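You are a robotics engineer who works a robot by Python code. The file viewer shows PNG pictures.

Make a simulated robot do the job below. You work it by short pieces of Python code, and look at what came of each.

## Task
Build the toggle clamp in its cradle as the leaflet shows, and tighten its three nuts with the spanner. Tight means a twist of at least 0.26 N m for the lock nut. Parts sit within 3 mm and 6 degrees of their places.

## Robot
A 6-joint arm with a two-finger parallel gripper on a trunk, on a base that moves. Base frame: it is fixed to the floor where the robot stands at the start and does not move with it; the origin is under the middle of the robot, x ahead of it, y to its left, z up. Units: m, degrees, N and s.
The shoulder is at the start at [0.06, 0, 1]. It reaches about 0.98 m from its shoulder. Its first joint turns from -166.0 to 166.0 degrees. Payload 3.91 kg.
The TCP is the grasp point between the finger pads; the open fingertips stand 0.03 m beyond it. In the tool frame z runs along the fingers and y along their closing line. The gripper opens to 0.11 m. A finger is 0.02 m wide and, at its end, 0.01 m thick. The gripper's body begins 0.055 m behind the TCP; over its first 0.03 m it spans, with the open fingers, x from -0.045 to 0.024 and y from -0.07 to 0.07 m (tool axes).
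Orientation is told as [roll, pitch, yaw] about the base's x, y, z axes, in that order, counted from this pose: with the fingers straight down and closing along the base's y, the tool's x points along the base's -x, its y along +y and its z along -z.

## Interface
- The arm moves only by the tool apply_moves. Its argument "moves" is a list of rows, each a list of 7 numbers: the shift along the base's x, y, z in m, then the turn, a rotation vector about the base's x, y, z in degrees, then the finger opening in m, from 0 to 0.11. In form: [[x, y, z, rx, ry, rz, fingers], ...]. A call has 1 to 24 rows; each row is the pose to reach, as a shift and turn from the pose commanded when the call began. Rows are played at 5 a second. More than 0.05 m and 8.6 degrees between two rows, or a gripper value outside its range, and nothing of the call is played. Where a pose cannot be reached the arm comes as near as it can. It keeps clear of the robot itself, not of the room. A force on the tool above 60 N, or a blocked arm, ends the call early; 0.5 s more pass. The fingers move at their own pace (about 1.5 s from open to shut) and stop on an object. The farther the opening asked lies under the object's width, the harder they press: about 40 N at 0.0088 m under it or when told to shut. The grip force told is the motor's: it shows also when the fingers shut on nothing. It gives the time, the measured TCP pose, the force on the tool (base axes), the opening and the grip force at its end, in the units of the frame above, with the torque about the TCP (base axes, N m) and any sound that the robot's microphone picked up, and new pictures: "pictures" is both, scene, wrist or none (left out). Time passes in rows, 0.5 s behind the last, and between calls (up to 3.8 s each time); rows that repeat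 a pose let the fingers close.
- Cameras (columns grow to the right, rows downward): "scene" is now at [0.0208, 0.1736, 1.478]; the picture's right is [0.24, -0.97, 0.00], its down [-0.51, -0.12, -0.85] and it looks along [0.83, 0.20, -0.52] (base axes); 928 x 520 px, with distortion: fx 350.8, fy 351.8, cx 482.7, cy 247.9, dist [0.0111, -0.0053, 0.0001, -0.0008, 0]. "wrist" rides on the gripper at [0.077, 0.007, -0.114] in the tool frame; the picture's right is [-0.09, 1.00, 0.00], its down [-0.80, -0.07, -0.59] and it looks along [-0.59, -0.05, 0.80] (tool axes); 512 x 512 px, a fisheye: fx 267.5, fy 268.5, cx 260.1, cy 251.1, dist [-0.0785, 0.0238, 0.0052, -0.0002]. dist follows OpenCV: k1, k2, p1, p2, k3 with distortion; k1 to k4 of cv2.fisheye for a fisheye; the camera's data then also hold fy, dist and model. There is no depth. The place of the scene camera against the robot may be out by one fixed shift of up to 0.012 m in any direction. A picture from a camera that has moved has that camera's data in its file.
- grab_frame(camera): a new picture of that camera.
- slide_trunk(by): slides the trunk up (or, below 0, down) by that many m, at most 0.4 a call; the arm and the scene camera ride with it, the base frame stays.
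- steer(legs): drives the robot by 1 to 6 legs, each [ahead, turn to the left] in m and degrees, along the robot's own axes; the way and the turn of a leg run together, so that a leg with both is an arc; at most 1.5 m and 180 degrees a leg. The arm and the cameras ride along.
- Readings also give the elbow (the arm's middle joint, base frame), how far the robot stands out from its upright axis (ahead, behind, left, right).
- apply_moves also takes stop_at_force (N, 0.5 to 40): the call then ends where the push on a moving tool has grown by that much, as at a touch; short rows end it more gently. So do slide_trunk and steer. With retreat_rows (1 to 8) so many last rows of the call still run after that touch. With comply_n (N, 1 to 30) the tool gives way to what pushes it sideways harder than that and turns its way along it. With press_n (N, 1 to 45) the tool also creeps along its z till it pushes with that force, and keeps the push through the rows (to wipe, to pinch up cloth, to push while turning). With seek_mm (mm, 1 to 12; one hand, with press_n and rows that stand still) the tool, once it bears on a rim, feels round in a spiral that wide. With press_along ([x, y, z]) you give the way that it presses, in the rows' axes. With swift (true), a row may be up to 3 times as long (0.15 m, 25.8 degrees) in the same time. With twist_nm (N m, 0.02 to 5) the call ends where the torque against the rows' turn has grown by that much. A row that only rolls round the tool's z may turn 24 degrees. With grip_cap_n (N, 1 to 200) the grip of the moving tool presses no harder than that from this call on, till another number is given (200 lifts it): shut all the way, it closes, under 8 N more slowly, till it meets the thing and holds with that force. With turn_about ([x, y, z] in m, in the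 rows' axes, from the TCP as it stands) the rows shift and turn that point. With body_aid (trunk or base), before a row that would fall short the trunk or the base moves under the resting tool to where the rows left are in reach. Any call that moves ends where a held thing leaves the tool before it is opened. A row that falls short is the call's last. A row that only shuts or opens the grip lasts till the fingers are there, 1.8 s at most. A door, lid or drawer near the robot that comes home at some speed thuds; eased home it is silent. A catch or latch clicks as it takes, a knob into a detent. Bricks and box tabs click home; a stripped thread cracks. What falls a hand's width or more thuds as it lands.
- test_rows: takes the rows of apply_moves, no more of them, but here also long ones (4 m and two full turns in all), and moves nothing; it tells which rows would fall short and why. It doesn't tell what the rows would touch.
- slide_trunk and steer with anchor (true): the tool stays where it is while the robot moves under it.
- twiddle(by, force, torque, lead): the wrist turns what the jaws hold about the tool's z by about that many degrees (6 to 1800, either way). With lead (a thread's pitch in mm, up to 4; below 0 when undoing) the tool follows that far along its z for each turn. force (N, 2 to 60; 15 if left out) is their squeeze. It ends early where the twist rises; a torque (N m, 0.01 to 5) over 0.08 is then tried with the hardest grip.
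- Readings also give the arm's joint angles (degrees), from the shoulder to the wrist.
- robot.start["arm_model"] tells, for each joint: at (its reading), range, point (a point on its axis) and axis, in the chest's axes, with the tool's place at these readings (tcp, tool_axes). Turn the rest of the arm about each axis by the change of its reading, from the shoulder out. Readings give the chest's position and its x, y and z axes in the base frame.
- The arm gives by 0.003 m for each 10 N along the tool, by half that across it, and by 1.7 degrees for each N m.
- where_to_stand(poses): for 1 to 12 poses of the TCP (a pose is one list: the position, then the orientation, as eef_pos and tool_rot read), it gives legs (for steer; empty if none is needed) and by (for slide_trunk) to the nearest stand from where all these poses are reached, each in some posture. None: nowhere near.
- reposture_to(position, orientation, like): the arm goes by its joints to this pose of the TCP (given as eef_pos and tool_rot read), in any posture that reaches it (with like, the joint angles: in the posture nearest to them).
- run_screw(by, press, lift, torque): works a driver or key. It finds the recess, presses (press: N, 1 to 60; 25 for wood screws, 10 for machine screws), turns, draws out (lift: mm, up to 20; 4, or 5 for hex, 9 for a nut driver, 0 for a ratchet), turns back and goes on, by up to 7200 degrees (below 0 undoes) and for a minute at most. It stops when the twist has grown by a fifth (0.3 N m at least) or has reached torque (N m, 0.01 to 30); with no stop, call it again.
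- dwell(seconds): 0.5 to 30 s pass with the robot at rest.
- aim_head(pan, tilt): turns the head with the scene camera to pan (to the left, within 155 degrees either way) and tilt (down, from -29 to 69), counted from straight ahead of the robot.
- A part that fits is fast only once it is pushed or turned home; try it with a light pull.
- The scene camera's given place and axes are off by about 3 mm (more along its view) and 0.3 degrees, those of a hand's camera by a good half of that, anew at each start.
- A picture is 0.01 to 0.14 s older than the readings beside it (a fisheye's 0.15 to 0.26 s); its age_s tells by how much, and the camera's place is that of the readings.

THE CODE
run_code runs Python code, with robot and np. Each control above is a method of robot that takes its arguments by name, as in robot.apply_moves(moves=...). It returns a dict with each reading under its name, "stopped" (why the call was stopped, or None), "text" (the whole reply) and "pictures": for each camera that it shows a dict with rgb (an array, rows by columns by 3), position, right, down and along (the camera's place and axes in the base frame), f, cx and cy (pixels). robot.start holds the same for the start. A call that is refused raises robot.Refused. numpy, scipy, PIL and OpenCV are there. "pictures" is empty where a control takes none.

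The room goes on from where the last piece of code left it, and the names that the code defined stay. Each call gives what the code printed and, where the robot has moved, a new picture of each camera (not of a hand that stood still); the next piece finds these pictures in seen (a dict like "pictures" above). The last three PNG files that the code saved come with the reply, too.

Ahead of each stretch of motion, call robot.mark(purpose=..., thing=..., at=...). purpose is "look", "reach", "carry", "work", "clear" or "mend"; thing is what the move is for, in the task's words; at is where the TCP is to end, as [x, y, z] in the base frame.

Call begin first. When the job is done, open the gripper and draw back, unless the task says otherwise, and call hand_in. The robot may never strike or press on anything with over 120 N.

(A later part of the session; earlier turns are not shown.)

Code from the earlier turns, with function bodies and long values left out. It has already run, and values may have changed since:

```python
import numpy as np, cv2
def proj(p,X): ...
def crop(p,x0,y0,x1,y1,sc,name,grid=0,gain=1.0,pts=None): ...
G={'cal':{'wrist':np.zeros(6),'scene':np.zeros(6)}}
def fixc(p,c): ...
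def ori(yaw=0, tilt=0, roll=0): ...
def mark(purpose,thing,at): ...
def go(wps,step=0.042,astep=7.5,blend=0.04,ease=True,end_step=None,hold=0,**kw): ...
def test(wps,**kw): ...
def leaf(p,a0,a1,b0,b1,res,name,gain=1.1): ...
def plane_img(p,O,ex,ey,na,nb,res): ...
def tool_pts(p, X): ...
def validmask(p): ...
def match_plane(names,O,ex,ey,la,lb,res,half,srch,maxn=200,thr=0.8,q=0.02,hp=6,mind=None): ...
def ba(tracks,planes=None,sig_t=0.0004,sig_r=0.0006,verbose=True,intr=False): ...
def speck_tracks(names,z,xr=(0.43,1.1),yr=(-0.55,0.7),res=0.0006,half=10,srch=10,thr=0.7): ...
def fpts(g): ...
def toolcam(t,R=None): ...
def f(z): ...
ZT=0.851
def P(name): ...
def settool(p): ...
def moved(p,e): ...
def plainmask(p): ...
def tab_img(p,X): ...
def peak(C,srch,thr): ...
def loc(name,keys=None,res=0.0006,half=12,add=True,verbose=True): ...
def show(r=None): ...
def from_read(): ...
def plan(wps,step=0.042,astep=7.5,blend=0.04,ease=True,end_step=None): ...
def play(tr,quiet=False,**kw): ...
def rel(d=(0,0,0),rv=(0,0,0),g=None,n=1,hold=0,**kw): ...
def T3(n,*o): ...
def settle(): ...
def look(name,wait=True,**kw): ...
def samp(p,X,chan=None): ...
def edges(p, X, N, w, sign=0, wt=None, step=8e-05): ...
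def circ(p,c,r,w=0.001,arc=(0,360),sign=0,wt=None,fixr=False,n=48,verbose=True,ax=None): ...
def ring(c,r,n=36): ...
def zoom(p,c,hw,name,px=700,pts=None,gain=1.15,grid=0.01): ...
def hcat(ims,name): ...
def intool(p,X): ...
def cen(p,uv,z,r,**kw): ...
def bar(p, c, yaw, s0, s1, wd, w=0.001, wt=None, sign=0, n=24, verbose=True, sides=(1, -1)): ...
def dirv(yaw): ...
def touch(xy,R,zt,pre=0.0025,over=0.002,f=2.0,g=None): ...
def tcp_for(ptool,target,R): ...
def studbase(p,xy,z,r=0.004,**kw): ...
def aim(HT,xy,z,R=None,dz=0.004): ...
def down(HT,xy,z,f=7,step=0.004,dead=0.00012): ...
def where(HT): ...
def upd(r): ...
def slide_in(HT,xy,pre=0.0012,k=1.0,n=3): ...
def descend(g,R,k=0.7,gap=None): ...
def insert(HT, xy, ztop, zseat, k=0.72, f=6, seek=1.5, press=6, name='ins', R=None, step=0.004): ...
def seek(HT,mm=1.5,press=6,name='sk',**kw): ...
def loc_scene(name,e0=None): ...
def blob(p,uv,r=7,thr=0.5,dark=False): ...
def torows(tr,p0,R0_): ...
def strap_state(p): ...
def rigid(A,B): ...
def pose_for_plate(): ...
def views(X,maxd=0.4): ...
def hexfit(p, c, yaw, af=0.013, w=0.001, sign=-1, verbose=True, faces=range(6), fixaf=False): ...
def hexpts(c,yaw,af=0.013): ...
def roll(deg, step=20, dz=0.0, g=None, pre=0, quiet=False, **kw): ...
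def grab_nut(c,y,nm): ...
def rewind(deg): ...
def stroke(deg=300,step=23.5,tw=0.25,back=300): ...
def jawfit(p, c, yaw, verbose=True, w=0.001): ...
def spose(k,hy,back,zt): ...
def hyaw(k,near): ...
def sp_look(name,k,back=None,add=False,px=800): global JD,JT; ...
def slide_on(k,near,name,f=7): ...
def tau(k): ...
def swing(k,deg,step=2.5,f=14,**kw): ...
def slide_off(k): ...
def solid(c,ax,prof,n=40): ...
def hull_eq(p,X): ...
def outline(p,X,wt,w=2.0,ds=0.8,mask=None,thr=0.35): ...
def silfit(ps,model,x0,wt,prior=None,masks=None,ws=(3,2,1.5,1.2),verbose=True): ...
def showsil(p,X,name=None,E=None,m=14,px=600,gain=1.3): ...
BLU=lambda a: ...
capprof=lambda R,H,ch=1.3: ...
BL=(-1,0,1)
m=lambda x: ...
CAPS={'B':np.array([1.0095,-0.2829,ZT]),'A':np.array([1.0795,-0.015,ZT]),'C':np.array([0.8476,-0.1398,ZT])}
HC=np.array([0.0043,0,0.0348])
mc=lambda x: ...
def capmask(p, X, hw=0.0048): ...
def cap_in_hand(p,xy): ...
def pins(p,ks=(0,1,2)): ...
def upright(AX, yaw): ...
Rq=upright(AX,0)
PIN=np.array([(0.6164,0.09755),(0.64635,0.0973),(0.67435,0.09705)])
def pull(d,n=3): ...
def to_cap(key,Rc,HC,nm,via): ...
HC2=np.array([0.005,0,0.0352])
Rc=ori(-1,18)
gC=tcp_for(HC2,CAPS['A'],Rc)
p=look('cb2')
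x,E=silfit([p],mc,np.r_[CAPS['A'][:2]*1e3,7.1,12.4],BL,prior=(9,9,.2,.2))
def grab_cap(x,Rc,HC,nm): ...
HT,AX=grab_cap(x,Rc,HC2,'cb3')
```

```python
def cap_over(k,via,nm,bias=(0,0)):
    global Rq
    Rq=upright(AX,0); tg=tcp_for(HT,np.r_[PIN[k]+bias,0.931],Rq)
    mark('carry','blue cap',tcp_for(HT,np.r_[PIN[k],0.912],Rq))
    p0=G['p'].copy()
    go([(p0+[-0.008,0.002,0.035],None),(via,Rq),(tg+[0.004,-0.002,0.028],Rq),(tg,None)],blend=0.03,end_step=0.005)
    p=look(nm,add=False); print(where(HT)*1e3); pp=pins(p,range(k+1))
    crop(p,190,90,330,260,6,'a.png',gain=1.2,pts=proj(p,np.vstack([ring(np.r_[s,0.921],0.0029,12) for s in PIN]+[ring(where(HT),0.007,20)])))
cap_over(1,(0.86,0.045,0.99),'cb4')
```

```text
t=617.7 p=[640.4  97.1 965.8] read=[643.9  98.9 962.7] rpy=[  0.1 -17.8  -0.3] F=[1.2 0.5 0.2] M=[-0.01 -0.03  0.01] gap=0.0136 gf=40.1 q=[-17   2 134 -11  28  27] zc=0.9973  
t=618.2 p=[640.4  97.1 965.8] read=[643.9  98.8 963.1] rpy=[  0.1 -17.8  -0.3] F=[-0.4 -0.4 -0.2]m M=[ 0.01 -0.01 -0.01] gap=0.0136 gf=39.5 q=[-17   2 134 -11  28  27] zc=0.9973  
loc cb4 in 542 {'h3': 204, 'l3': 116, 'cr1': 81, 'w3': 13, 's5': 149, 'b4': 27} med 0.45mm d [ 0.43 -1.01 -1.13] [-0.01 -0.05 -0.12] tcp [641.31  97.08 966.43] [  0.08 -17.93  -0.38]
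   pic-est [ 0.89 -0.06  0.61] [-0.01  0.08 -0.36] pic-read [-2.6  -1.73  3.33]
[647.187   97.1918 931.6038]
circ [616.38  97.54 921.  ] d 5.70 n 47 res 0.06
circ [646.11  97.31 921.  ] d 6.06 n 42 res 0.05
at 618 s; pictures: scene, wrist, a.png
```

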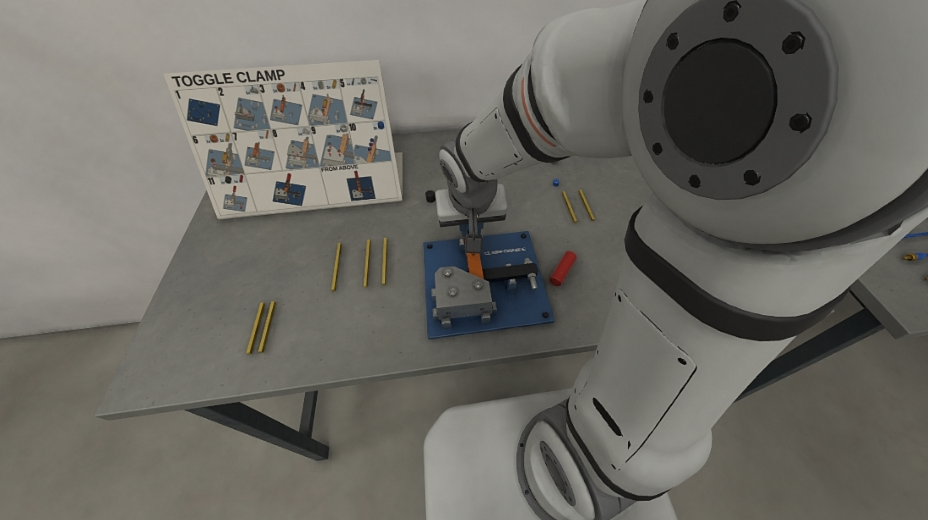

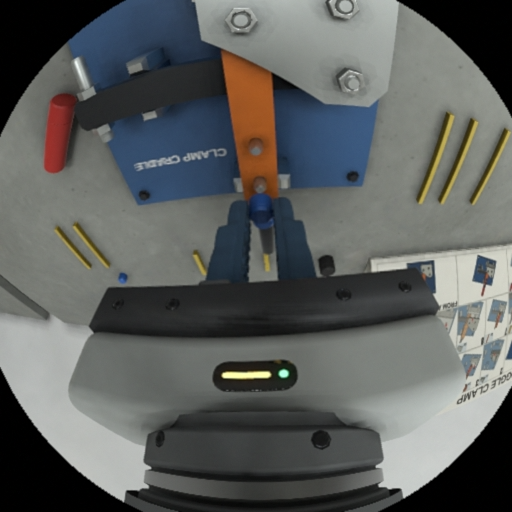

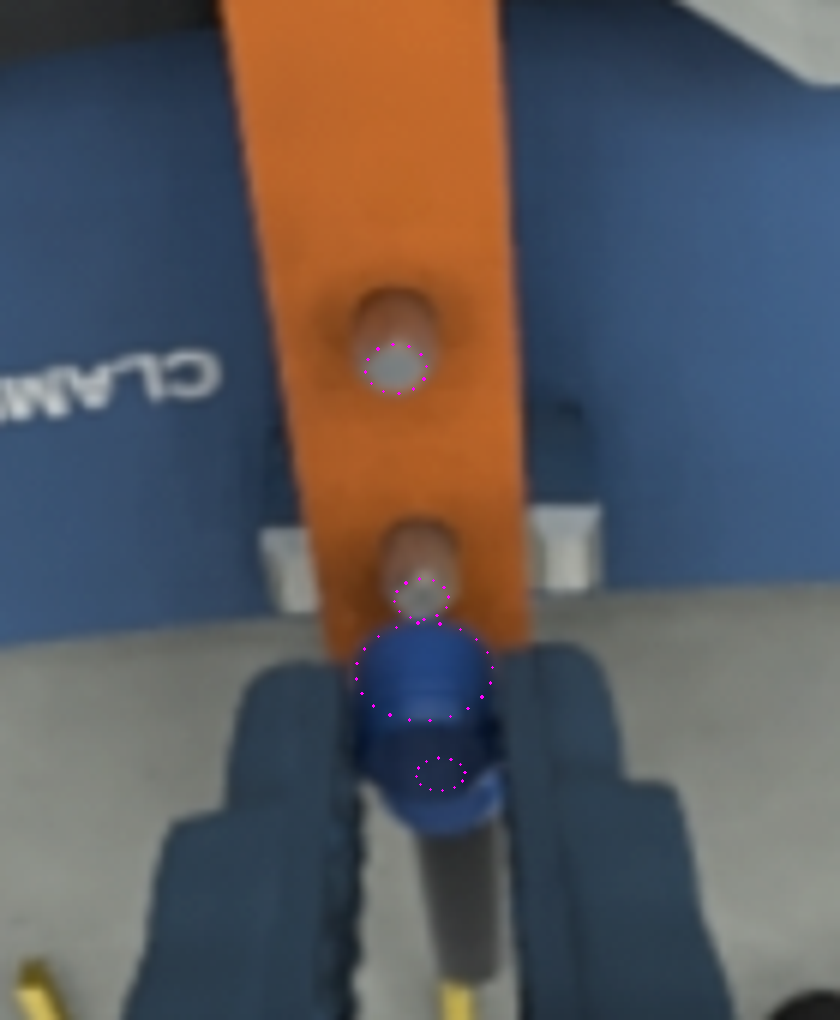

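```python
def cap_home(k,nm):
    h=insert(HT,PIN[k],0.921,0.912,k=0.8,f=5,name=nm+'a',R=Rq,step=0.003)
    if h>0.006: print('on the rim?'); return
    mark('work','blue cap',tcp_for(HT,np.r_[PIN[k],0.912],Rq))
    F=G['Fm']; r=rel(d=(F[0]*0.00015,F[1]*0.00015,-0.012),n=8,stop_at_force=22)
    p=look(nm+'b',add=False); print(where(HT)*1e3)
    crop(p,190,110,330,260,6,'a.png',gain=1.2,pts=proj(p,np.vstack([ring(np.r_[PIN[k],0.912],0.007,12)])))
    if r.get('heard'): pull((0,0,0.0013+max(0,G['Fm'][2])*0.0004))
cap_home(1,'cb5')
```

```text
corr [-0.89  0.06]
t=620.4 p=[641.5  96.4 947.8] read=[644.1  98.1 944.5] rpy=[ -0.1 -18.1   0.2] F=[-2.3 -0.4 -1.9] M=[0.01 0.1  0.03] gap=0.0136 gf=39.8 q=[-18   4 135 -13  24  28] zc=0.9973 STOP:stopped in row 8: the force on the tool changed by as much as was asked; the commanded pose now lies on the row's line, as far along as the tool got ['heard: snap', "stopped in row 8: the force on the tool changed by as much as was asked; the commanded pose now lies on the row's line, as far along as the tool got"]
t=620.9 p=[641.5  96.4 947.8] read=[644.1  98.2 944.5] rpy=[ -0.1 -18.1   0.2] F=[-2.2 -0.4 -2.3]m M=[-0.06  0.08 -0.01] gap=0.0136 gf=40.1 q=[-18   4 135 -13  24  28] zc=0.9973  
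loc cb5a in 471 {'h3': 166, 'l3': 106, 'cr1': 62, 's5': 156, 'w3': 19, 'b4': 27} med 0.55mm d [ 0.17 -1.09 -0.6 ] [ 0.06 -0.   -0.18] tcp [640.35  97.12 947.64] [ -0.01 -18.18   0.1 ]
   pic-est [-1.17  0.73 -0.19] [0.1  0.05 0.02] pic-read [-3.8  -1.09  3.14]
at [646.37  97.22 912.84]
t=623.1 p=[640.3  97.  947.5] read=[644.1  98.1 944.4] rpy=[ -0.  -18.3   0.1] F=[-3.2 -1.   2.5] M=[-0.02  0.09  0.02] gap=0.0136 gf=39.8 q=[-18   4 135 -13  24  28] zc=0.9972 STOP:stopped in row 8: the force on the tool changed by as much as was asked; the commanded pose now lies on the row's line, as far along as the tool got ["stopped in row 8: the force on the tool changed by as much as was asked; the commanded pose now lies on the row's line, as far along as the tool got"]
t=623.6 p=[640.3  97.  947.5] read=[644.1  98.1 944.4] rpy=[ -0.  -18.3   0.1] F=[-3.6 -0.2  1.4]m M=[0.01 0.09 0.03] gap=0.0136 gf=40.5 q=[-18   4 135 -13  24  28] zc=0.9973  
loc cb5b in 453 {'h3': 177, 'l3': 105, 's5': 136, 'cr1': 61, 'b4': 31, 'w3': 3} med 0.49mm d [-0.57 -1.85  0.18] [ 0.14 -0.04 -0.19] tcp [640.3   97.01 947.56] [  0.07 -18.47   0.07]
   pic-est [-0.02 -0.01  0.02] [-0.01 -0.09  0.06] pic-read [-3.82 -1.11  3.16]
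[646.5045  97.1628 912.7916]
at 624 s; pictures: scene, wrist, a.png
```

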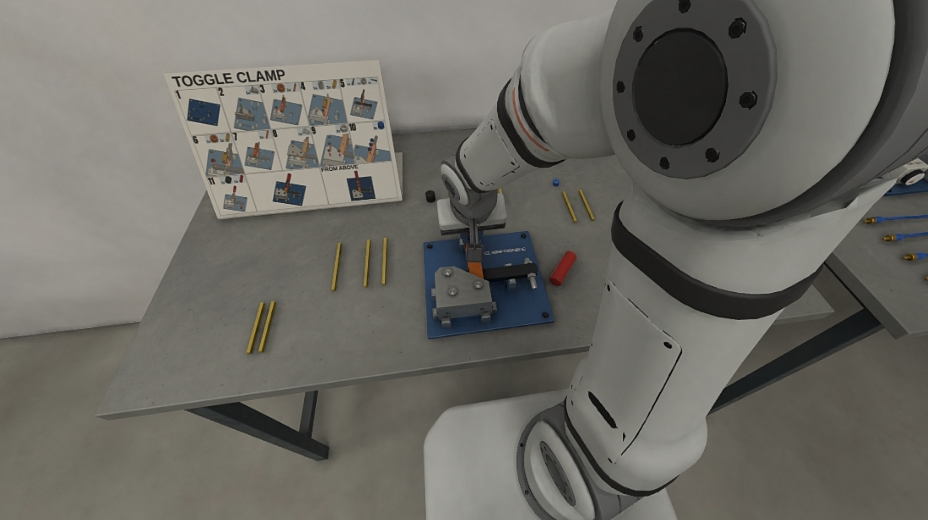

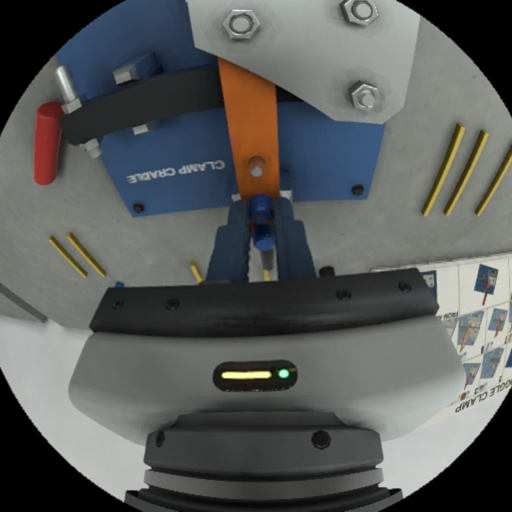

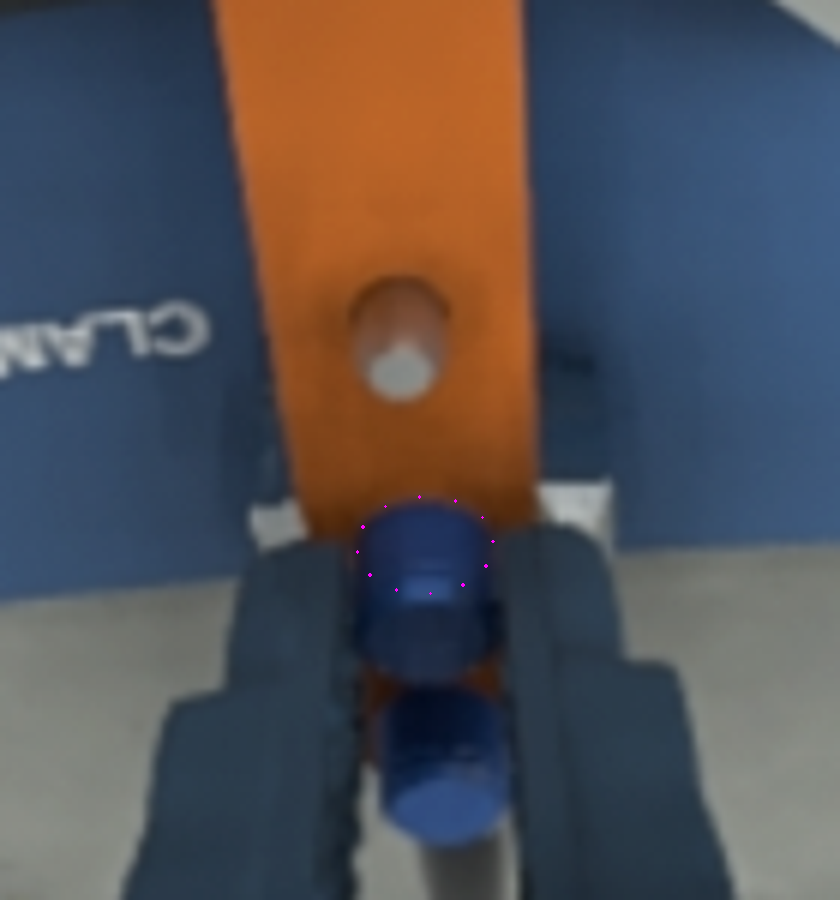

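```python
HC0=np.array([0,0,0.0338]); Rc=ori(-5,0)
x=to_cap('C',Rc,HC0,'cc1',(0.75,-0.03,0.99))
```

```text
t=627.7 p=[ 847.6 -139.8  906.8] read=[ 851.  -139.1  903. ] rpy=[ 0.   0.4 -5. ] F=[-0.2 -0.4  0.3] M=[ 0.    0.01 -0.02] gap=0.0279 gf=0.0 q=[13 39 85  0 56 -8] zc=0.9974  
t=628.2 p=[ 847.6 -139.8  906.8] read=[ 851.  -139.2  903.1] rpy=[ 0.   0.4 -5.1] F=[-0.2 -0.3  0. ]m M=[-0.03 -0.01 -0.01] gap=0.0279 gf=0.1 q=[13 39 85  0 56 -8] zc=0.9973  
loc cc1 in 234 {'h1': 72, 's5': 68, 'w1': 49, 'w2': 33, 'c1': 27, 'c2': 24} med 0.53mm d [-2.72  1.15 -0.96] [ 0.01 -0.01 -0.05] tcp [ 847.18 -139.51  906.2 ] [ 0.11  0.26 -4.9 ]
   pic-est [-0.42  0.29 -0.6 ] [0.13 0.25 0.1 ] pic-read [-3.83 -0.34  3.1 ]
sil [ 847.22 -141.      7.13   12.48] n [96] res 0.13 px
at 628 s; pictures: scene, wrist, a.png
```

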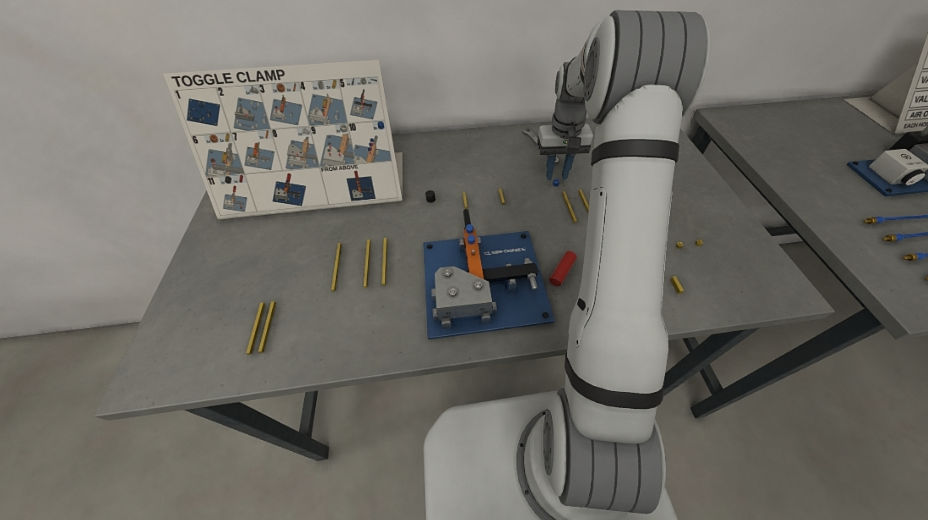

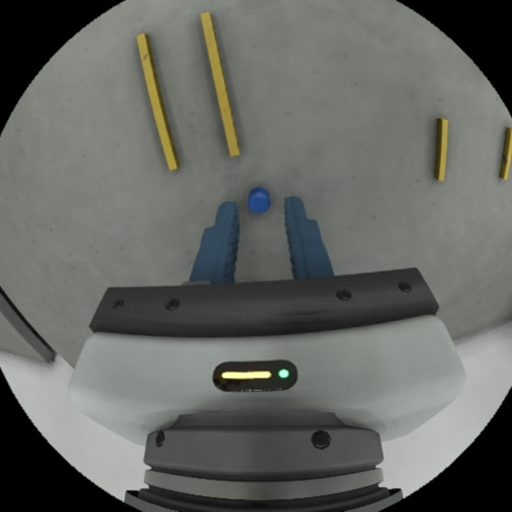

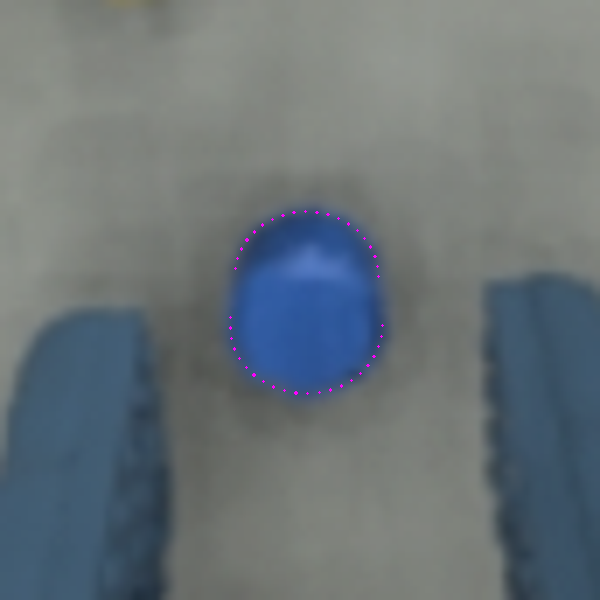

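```python
HT,AX=grab_cap(x,Rc,HC0,'cc2')
if 0.012<G['gap']<0.015: cap_over(0,(0.73,-0.02,0.99),'cc3',bias=(0,0.001))
```

```text
t=629.2 p=[ 847.2 -140.6  884.8] read=[ 851.7 -140.4  882.5] rpy=[ 0.   0.3 -5. ] F=[-0.1  0.   0.2] M=[-0.03 -0.02  0.  ] gap=0.0237 gf=0.1 q=[13 41 86  0 54 -8] zc=0.9973  
t=630.5 p=[ 847.2 -140.6  884.8] read=[ 851.9 -140.5  881.9] rpy=[-0.6  0.4 -5. ] F=[-0.4  0.1 -0.5]m M=[ 0.03  0.04 -0.02] gap=0.0139 gf=40.0 q=[13 41 86 -1 54 -8] zc=0.9973  
loc cc2 in 545 {'cc1': 458, 'h1': 83, 'w1': 48, 'c1': 22, 's5': 9, 'w2': 4} med 0.27mm d [-2.81  0.23 -0.59] [-0.11 -0.02  0.09] tcp [ 847.86 -140.45  884.49] [-0.42  0.3  -4.89]
   pic-est [ 0.65  0.18 -0.31] [-0.39  0.33  0.11] pic-read [-3.99  0.04  2.59]
sil [ 847.35 -140.54] n [52] res 0.18 px
HT [ 0.33  0.11 33.49]
t=634.0 p=[616.9  98.7 964.5] read=[620.4  99.1 961.2] rpy=[-0.4  0.2 -0.2] F=[ 1.  -0.2  0.6] M=[0.01 0.01 0.01] gap=0.0139 gf=39.9 q=[-16   6 127   0  47  16] zc=0.9974  
t=634.5 p=[616.9  98.7 964.5] read=[620.6  99.1 961.3] rpy=[-0.4  0.2 -0.2] F=[-0.1  0.2  0.1]m M=[-0.   -0.01  0.01] gap=0.0139 gf=40.4 q=[-16   6 127   0  47  16] zc=0.9973  
loc cc3 in 735 {'h3': 377, 'l3': 138, 'cr1': 259, 's5': 16, 'w3': 17, 'b4': 2} med 0.34mm d [-0.61 -0.86 -1.33] [ 0.01 -0.   -0.16] tcp [617.74  97.06 964.12] [-0.24  0.15 -0.28]
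   pic-est [ 0.84 -1.64 -0.37] [ 0.17 -0.15 -0.27] pic-read [-2.83 -2.07  2.82]
[617.3246  97.0168 930.6325]
circ [617.38  97.66 921.  ] d 7.59 n 22 res 0.10
at 634 s; pictures: scene, wrist, a.png
```

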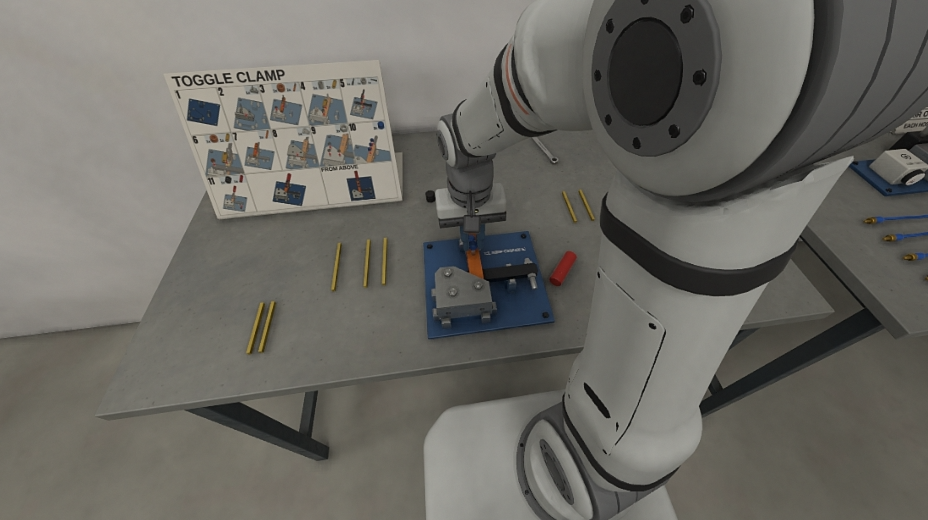

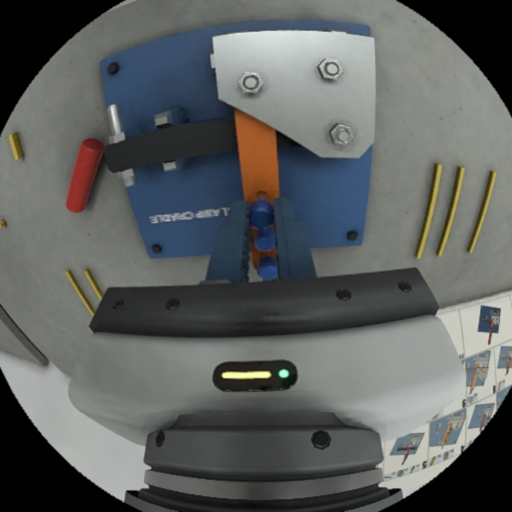

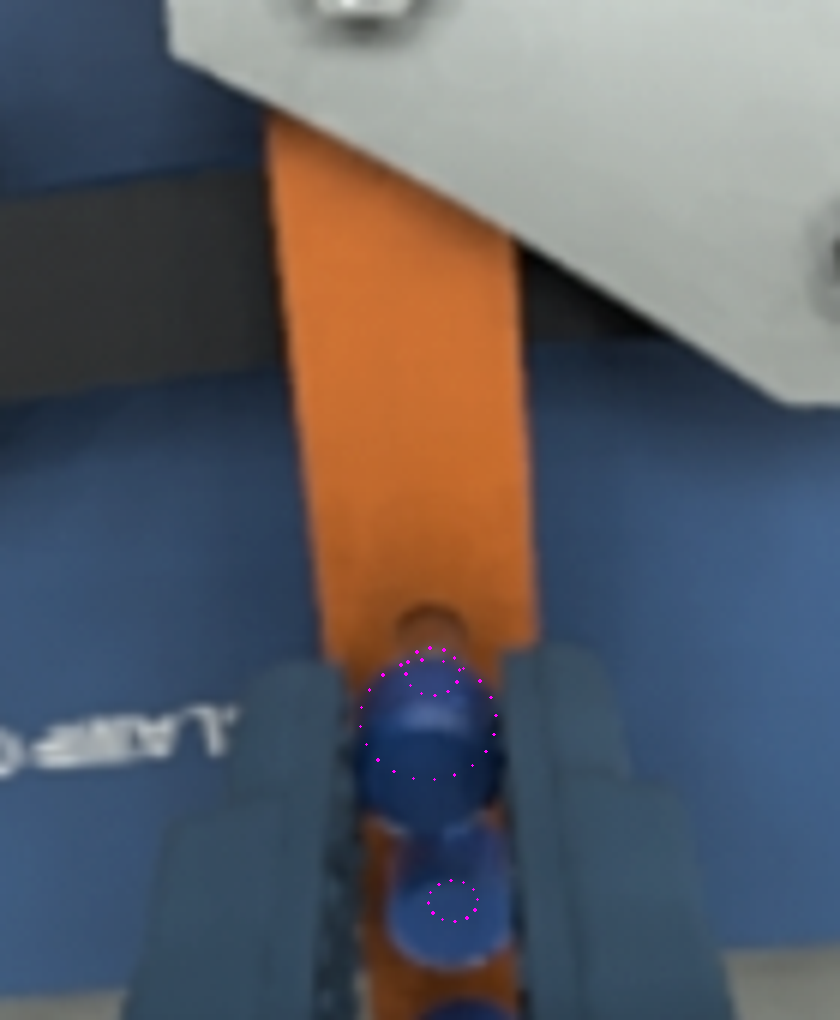

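```python
h=insert(HT,PIN[0],0.921,0.912,k=0.85,f=7,name='cc4',R=Rq,step=0.003)
```

```text
corr [-0.71  0.54]
t=636.8 p=[617.1  98.  948.5] read=[619.9 100.1 945.7] rpy=[-0.6  0.6  0.2] F=[-2.  -2.6  1.5] M=[-0.06  0.08  0.  ] gap=0.0139 gf=40.0 q=[-16   8 128  -1  45  16] zc=0.9973 STOP:stopped in row 8: the force on the tool changed by as much as was asked; the commanded pose now lies on the row's line, as far along as the tool got ["stopped in row 8: the force on the tool changed by as much as was asked; the commanded pose now lies on the row's line, as far along as the tool got"]
t=637.3 p=[617.1  98.  948.5] read=[619.9 100.1 945.7] rpy=[-0.6  0.6  0.2] F=[-3.2 -2.   1.1]m M=[-0.08  0.11  0.  ] gap=0.0139 gf=39.8 q=[-16   8 128  -1  45  16] zc=0.9974  
loc cc4 in 745 {'h3': 389, 'l3': 144, 'cr1': 257, 'w3': 9, 's5': 15, 'b4': 1} med 0.35mm d [-0.26 -1.46 -1.13] [ 0.02 -0.02 -0.04] tcp [617.76  97.99 947.45] [-0.5   0.46  0.2 ]
   pic-est [ 0.68 -0.   -1.07] [-0.05 -0.08  0.07] pic-read [-2.15 -2.07  1.75]
at [617.17  97.8  913.96]
at 637 s; pictures: scene, wrist
```

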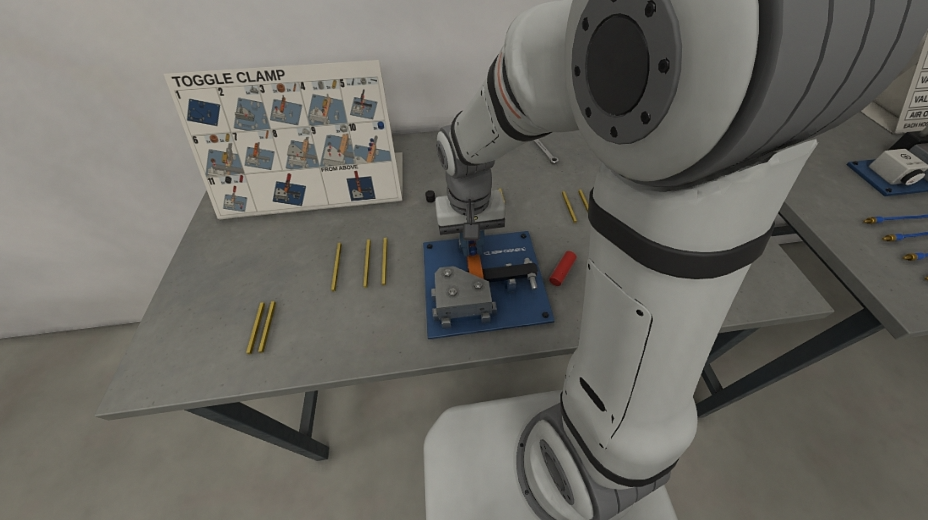

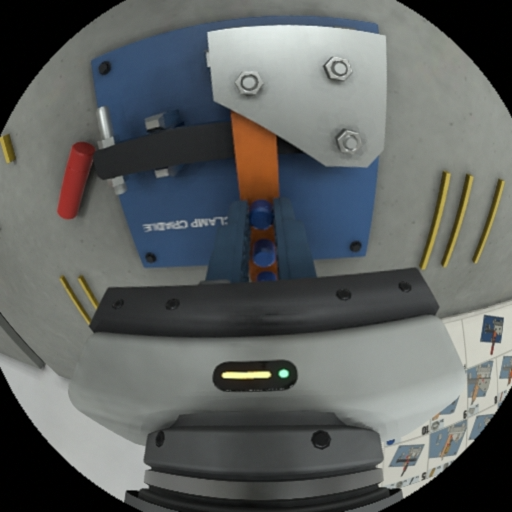

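```python
mark('work','blue cap',tcp_for(HT,np.r_[PIN[0],0.9125],Rq))
F=G['Fm']; r=rel(d=(F[0]*0.00015,F[1]*0.00015,-0.011),n=7,stop_at_force=18)
p=look('cc5',add=False); print(where(HT)*1e3)
if r.get('heard'): pull((0,0,0.0013+max(0,G['Fm'][2])*0.0004))
# the pad and the red grip, from stored pictures
X=np.array((0.84,0.174,0.86)); v=views(X); print(v[:10])
hcat([crop(P(n),*(np.round(proj(P(n),X)).astype(int)-28).clip(0),*(np.round(proj(P(n),X)).astype(int)+28),7,None,gain=2.2) for _,n,_ in v[:5]],'a.png')
X=np.array((0.585,-0.083,0.863)); v=views(X); print(v[:14])
hcat([zoom(P(n),X,0.06,None,px=500,gain=1.3) for _,n,_ in v[:4]],'b.png')
```

```text
t=639.1 p=[617.6  97.5 945.6] read=[619.8  99.6 943.8] rpy=[-0.6  0.6  0.2] F=[-3.9 -2.5  1.6] M=[-0.08  0.09  0.03] gap=0.0139 gf=40.2 q=[-16   8 128  -1  45  16] zc=0.9971 STOP:stopped in row 6: the force on the tool changed by as much as was asked; the commanded pose now lies on the row's line, as far along as the tool got ['heard: snap', "stopped in row 6: the force on the tool changed by as much as was asked; the commanded pose now lies on the row's line, as far along as the tool got"]
t=639.6 p=[617.6  97.5 945.6] read=[619.8  99.7 943.8] rpy=[-0.8  0.6  0.2] F=[-3.3 -4.4  2.3]m M=[-0.13  0.04  0.01] gap=0.0139 gf=39.5 q=[-16   8 128  -1  45  16] zc=0.9965  
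loc cc5 in 728 {'h3': 383, 'l3': 148, 'cr1': 238, 'w3': 18, 's5': 10} med 0.34mm d [-1.66 -2.08 -0.31] [ 0.1  -0.   -0.29] tcp [617.31  97.83 946.29] [-0.58  0.46  0.18]
   pic-est [-0.31  0.32  0.74] [-0.08 -0.   -0.01] pic-read [-2.49 -1.84  2.49]
[616.7114  97.5937 912.7993]
t=640.7 p=[617.3  97.8 948.5] read=[619.9  99.8 943.8] rpy=[-0.6  0.6  0.2] F=[-2.6 -2.4 -4.8]m M=[-0.06  0.02  0.04] gap=0.0139 gf=39.6 q=[-16   8 128  -1  45  16] zc=0.9964  
moved [0.2 0.2 0. ]
[(np.float64(0.179), 'v1', 25), (np.float64(0.191), 'm2', 58), (np.float64(0.196), 'n10a', 45), (np.float64(0.196), 'n10b', 45), (np.float64(0.206), 'm1', 51), (np.float64(0.21), 'n9', 42), (np.float64(0.248), 'c4', 29), (np.float64(0.251), 'c3', 28), (np.float64(0.341), 'sp8', 54), (np.float64(0.342), 'sp7', 54)]
[(np.float64(0.248), 'm4', 56), (np.float64(0.253), 'h5', 50), (np.float64(0.256), 'cb5a', 49), (np.float64(0.256), 'cb5b', 49), (np.float64(0.257), 'ca4', 46), (np.float64(0.257), 'ca5', 47), (np.float64(0.26), 'l4', 50), (np.float64(0.261), 'n17b', 59), (np.float64(0.262), 'n17a', 59), (np.float64(0.265), 'n19', 39), (np.float64(0.266), 'k5', 53), (np.float64(0.269), 'ca3', 44), (np.float64(0.27), 'cb4', 46), (np.float64(0.271), 'n16', 55)]
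at 641 s; pictures: scene, wrist, a.png
```

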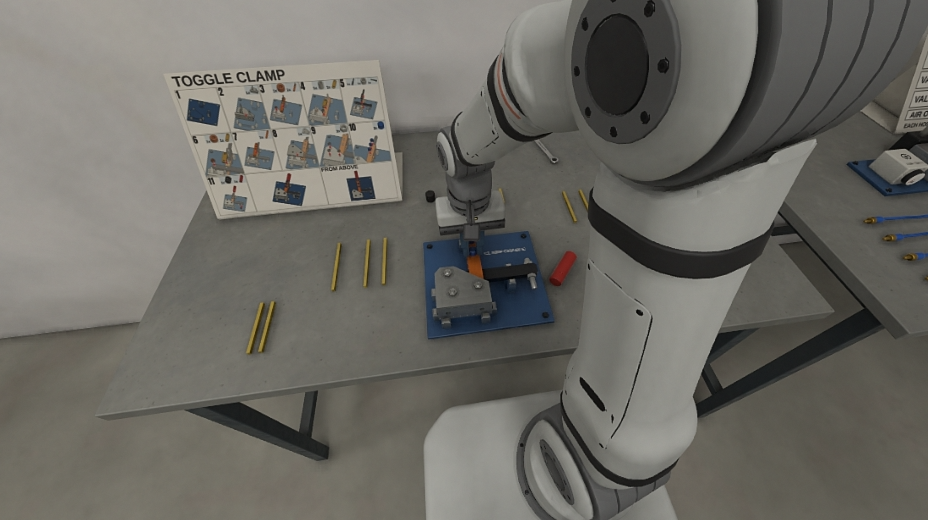

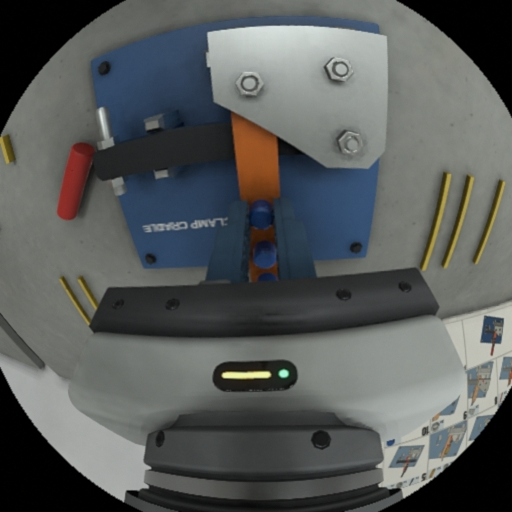

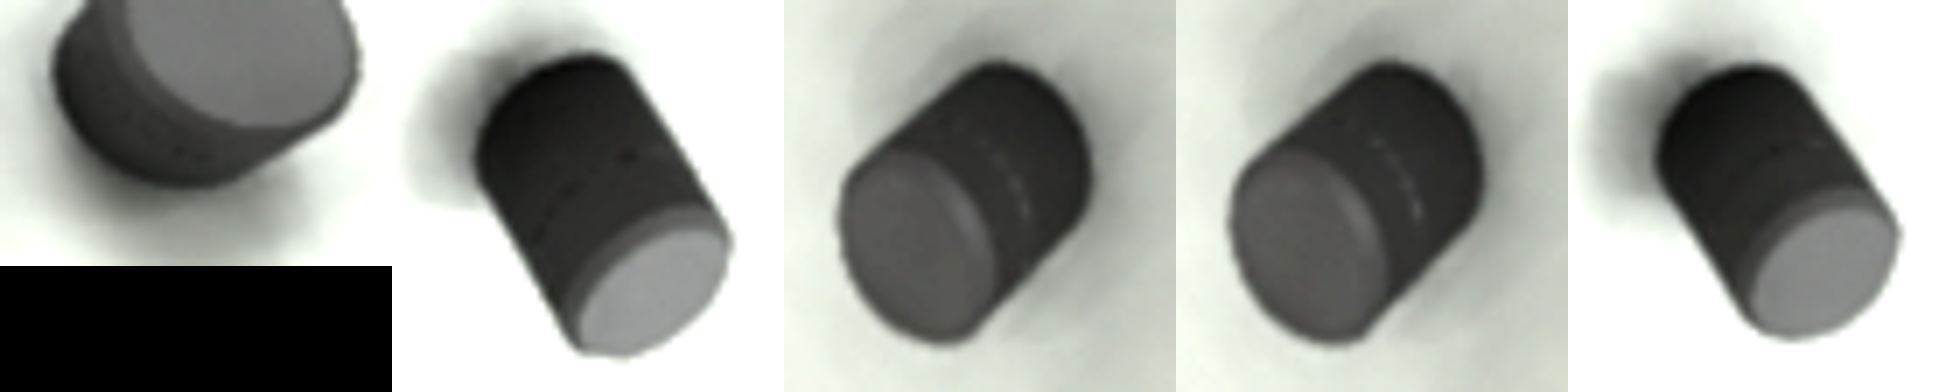

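```python
RED=(1,-0.5,-0.5)
def gprof(R,L,ch=1.5): return [(0,(R-0.3)*1e-3),(0.0003,R*1e-3),((L-ch)*1e-3,R*1e-3),(L*1e-3,(R-ch)*1e-3)]
# x: open end u,v, yaw toward the closed end, R, L
mg=lambda x: solid((x[0]*1e-3,x[1]*1e-3,ZT+x[3]*1e-3),dirv(x[2]),gprof(x[3],x[4]))
names=['cb5b','ca5','n19','n16','n17a','cb4']
ps=[P(n) for n in names]
xg,E=silfit(ps,mg,(618,-108,141.7,12,78),RED,ws=(6,4,2,1.5,1.2))
hcat([showsil(p,mg(xg),px=330,m=8) for p in ps],'a.png')
mp_=lambda x: solid((x[0]*1e-3,x[1]*1e-3,ZT),(0,0,1),capprof(x[2],x[3],1.5))
DK=(-1,-1,-1)
ps=[P(n) for n in ('n10a','n9','m1','m2','c4','c3')]
xp,E=silfit(ps,mp_,(840,174,10,21),DK,ws=(4,3,2,1.2))
hcat([showsil(p,mp_(xp),px=330,m=8,gain=1.8) for p in ps],'b.png')
print(robot.start['arm_model'])
```

```text
sil [ 616.73 -107.69  138.58   12.81   76.97] n [220, 221, 231, 176, 180, 235] res 0.29 px
sil [840.45 172.87  10.59  22.45] n [148, 137, 128, 132, 86, 105] res 0.16 px
{'at': [31.24, -3.58, 0.0, 111.09, 0.0, 72.5, -31.24], 'range': [[-164.0, 164.0], [-84.0, 118.0], [0.0, 0.0], [2.0, 147.0], [-164.0, 164.0], [-115.0, 115.0], [-172.0, 172.0]], 'point': [[0.06, 0.0, -0.1598], [0.06, 0.0, 0.0002], [0.0536, 0.0039, 0.1199], [0.0708, -0.0066, 0.4017], [0.1771, -0.0711, 0.4022], [0.3823, -0.1955, 0.3265], [0.3823, -0.1955, 0.2565]], 'axis': [[0.0, 0.0, -1.0], [0.5186, 0.855, 0.0], [0.0, 0.0, 0.0], [0.5186, 0.855, 0.0], [0.8154, -0.4946, -0.3009], [0.5186, 0.855, 0.0], [-0.0001, 0.0, -1.0]], 'slides': [False, False, False, False, False, False, False], 'tcp': [0.3822, -0.1955, 0.1215], 'tool_axes': [[-1.0, -0.0001, 0.0001], [-0.0001, 1.0, 0.0], [-0.0001, 0.0, -1.0]]}
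at 641 s; pictures: a.png, b.png
```

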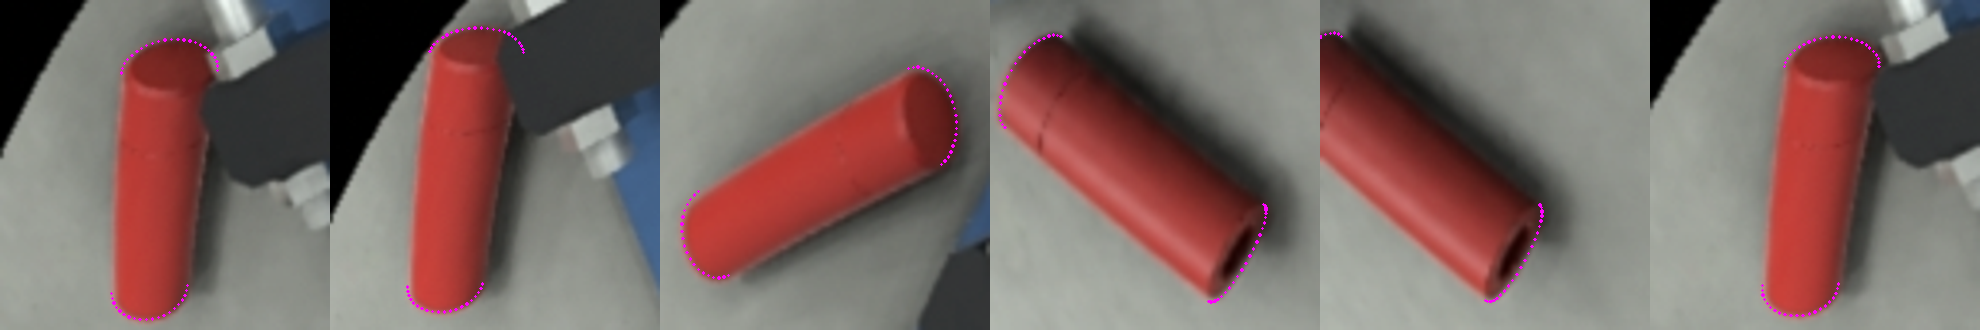

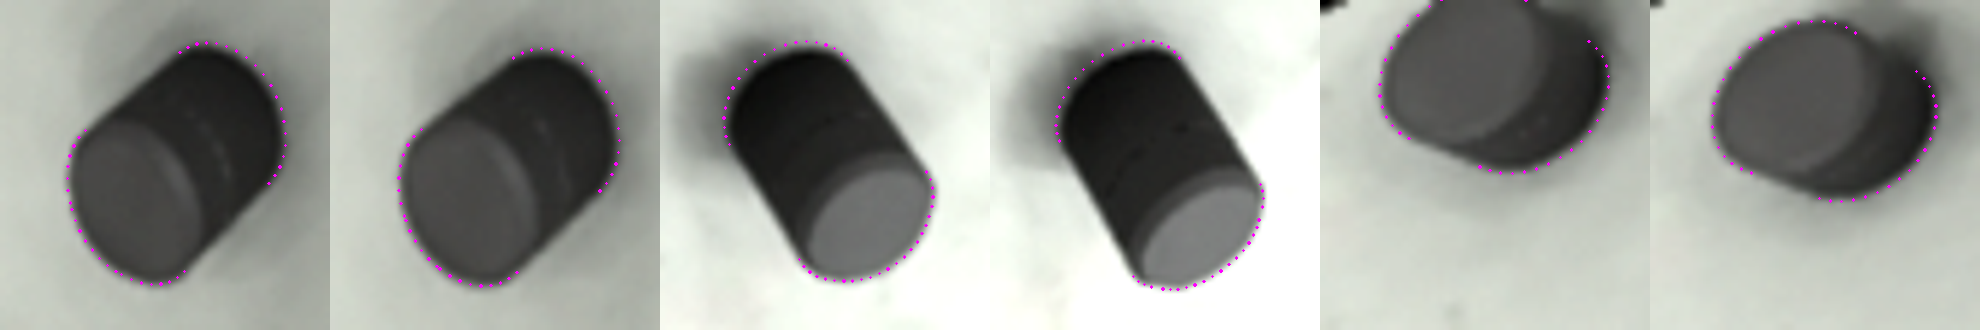

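```python
def partmask(p,X):
    m=np.zeros(p['rgb'].shape[:2],np.uint8); cv2.fillConvexPoly(m,cv2.convexHull(np.round(proj(p,X)).astype(np.int32)),1); return m&validmask(p)
def box(u0,u1,v0,v1,z0,z1): return np.array([(u,v,z) for u in(u0,u1) for v in(v0,v1) for z in(z0,z1)])*1e-3
# rod: tip u, v, z, R, yaw
mr=lambda x: solid(np.array(x[:3])*1e-3,-dirv(x[4]),[(0,(x[3]-1.3)*1e-3),(0.0013,x[3]*1e-3),(0.058,x[3]*1e-3)])
names=[n for _,n,_ in views(np.array((0.745,0.097,0.896))) if n[0] in 'ns' or n[:2] in('ca','cb','cc')]; print(names)
names=['n9','n10b','sp7','sp8','sp15','n20','n21','sp12','n6']
ps=[P(n) for n in names]
xr,E=silfit(ps,mr,(752,96.5,896,6.8,-0.5),DK,masks=[partmask(p,box(712,765,85,109,885,907)) for p in ps],ws=(3,2,1.5,1.2),prior=(9,9,9,2,0.2))
hcat([showsil(p,mr(xr),px=330,m=8,gain=1.8) for p in ps[:6]],'a.png')
ms=lambda x: solid(np.array(x[:3])*1e-3,dirv(x[4]),[(0,(x[3]-0.8)*1e-3),(0.0008,x[3]*1e-3),(0.024,x[3]*1e-3)])
names=['cc5','cc3','n19','sp12','sp13','n11','n12','cb5b']
ps=[P(n) for n in names]
xs,E=silfit(ps,ms,(531,-4.5,896,4,0),(1,0.3,-0.6),masks=[partmask(p,box(525,548,-12,3,889,903)) for p in ps],ws=(3,2,1.5,1.2),prior=(9,9,9,2,0.3))
hcat([showsil(p,ms(xs),px=330,m=8,gain=1.1) for p in ps[:6]],'b.png')
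```

```text
['n9', 'ca5', 'ca4', 'ca3', 'n7', 'n6', 'sp7', 'sp8', 'cb5a', 'cb5b', 'n8', 'sp15', 'cb4', 'n5', 'sp10', 'sp11', 'n4', 'n21', 'n15']
sil [747.8   97.56 895.69   6.33  -0.  ] n [51, 30, 123, 120, 106, 33, 91, 82, 114] res 0.28 px
sil [531.14  -3.09 897.27   3.44  -0.63] n [46, 37, 63, 45, 68, 34, 37, 54] res 0.14 px
at 641 s; pictures: a.png, b.png
```

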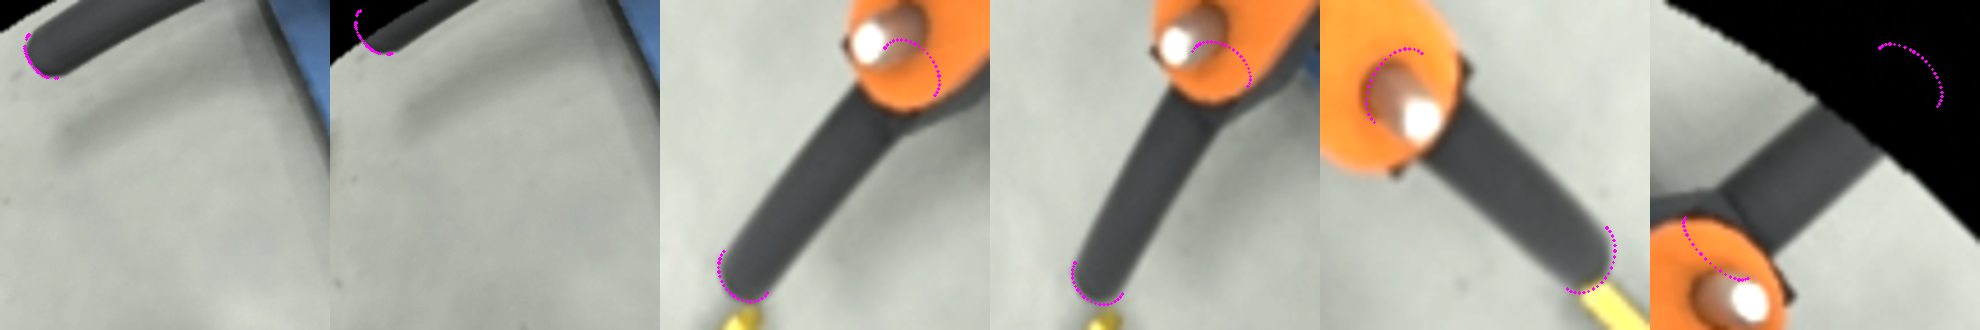

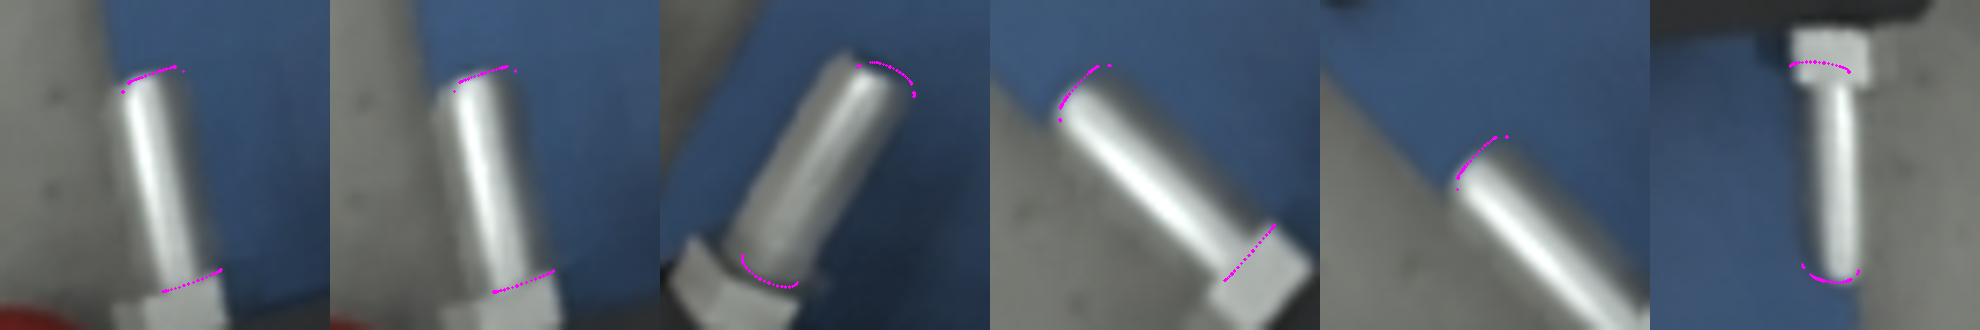

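```python
RO=np.array([0.6167,-0.1077,ZT+0.0126]); yg=138.6
HG=np.array([0.039,0,0.023]); Rg=ori(yg); gG=tcp_for(HG,RO,Rg); print(gG)
p0=G['p'].copy()
mark('clear','blue cap',p0+[0,0,0.025]); rel(g=0.028,quiet=True)
mark('reach','red grip',gG)
go([(p0+[0,0,0.028],None,0.028),((0.605,0.0,0.995),ori(70),0.046),(gG+[0,0.003,0.075],Rg),(gG+[0,0,0.03],None)],astep=8.2,blend=0.02,end_step=0.008)
p=look('g1')
xg,E=silfit([p,P('n16'),P('n19')],mg,xg,RED,ws=(3,2,1.5,1.2))
x1,E=silfit([p],mg,xg,RED,ws=(2,1.5,1.2),prior=(9,9,9,.1,9))
showsil(p,mg(x1),'a.png',m=20,px=800)
```

```text
[ 0.5874 -0.0819  0.8866]
t=646.5 p=[587.4 -81.9 916.6] read=[589.8 -77.1 911.9] rpy=[ -0.1  -0.3 138.7] F=[-1.  -0.2  0.5] M=[ 0.04 -0.01  0.02] gap=0.0461 gf=0.1 q=[  13    7  136    0   37 -152] zc=0.9972  
t=647.0 p=[587.4 -81.9 916.6] read=[589.8 -77.  912.4] rpy=[ -0.1  -0.2 138.7] F=[ 0.2  0.4 -0. ]m M=[ 0.   -0.03 -0.01] gap=0.0461 gf=0.1 q=[  13    7  136    0   37 -152] zc=0.9971  
loc g1 in 340 {'h1': 124, 'w1': 59, 'w2': 29, 'W2': 95, 'a1': 64, 's5': 65} med 0.51mm d [-0.83 -1.61 -1.05] [ 0.06 -0.09 -0.1 ] tcp [589.07 -80.21 915.57] [ -0.02  -0.3  138.78]
   pic-est [ 1.62  1.7  -1.03] [0.22 0.21 0.18] pic-read [-0.75 -3.25  3.17]
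sil [ 617.43 -107.16  138.88   12.81   77.29] n [358, 166, 238] res 0.23 px
sil [ 617.53 -107.23  138.79   12.77   77.58] n [358] res 0.13 px
at 647 s; pictures: scene, wrist, a.png
```

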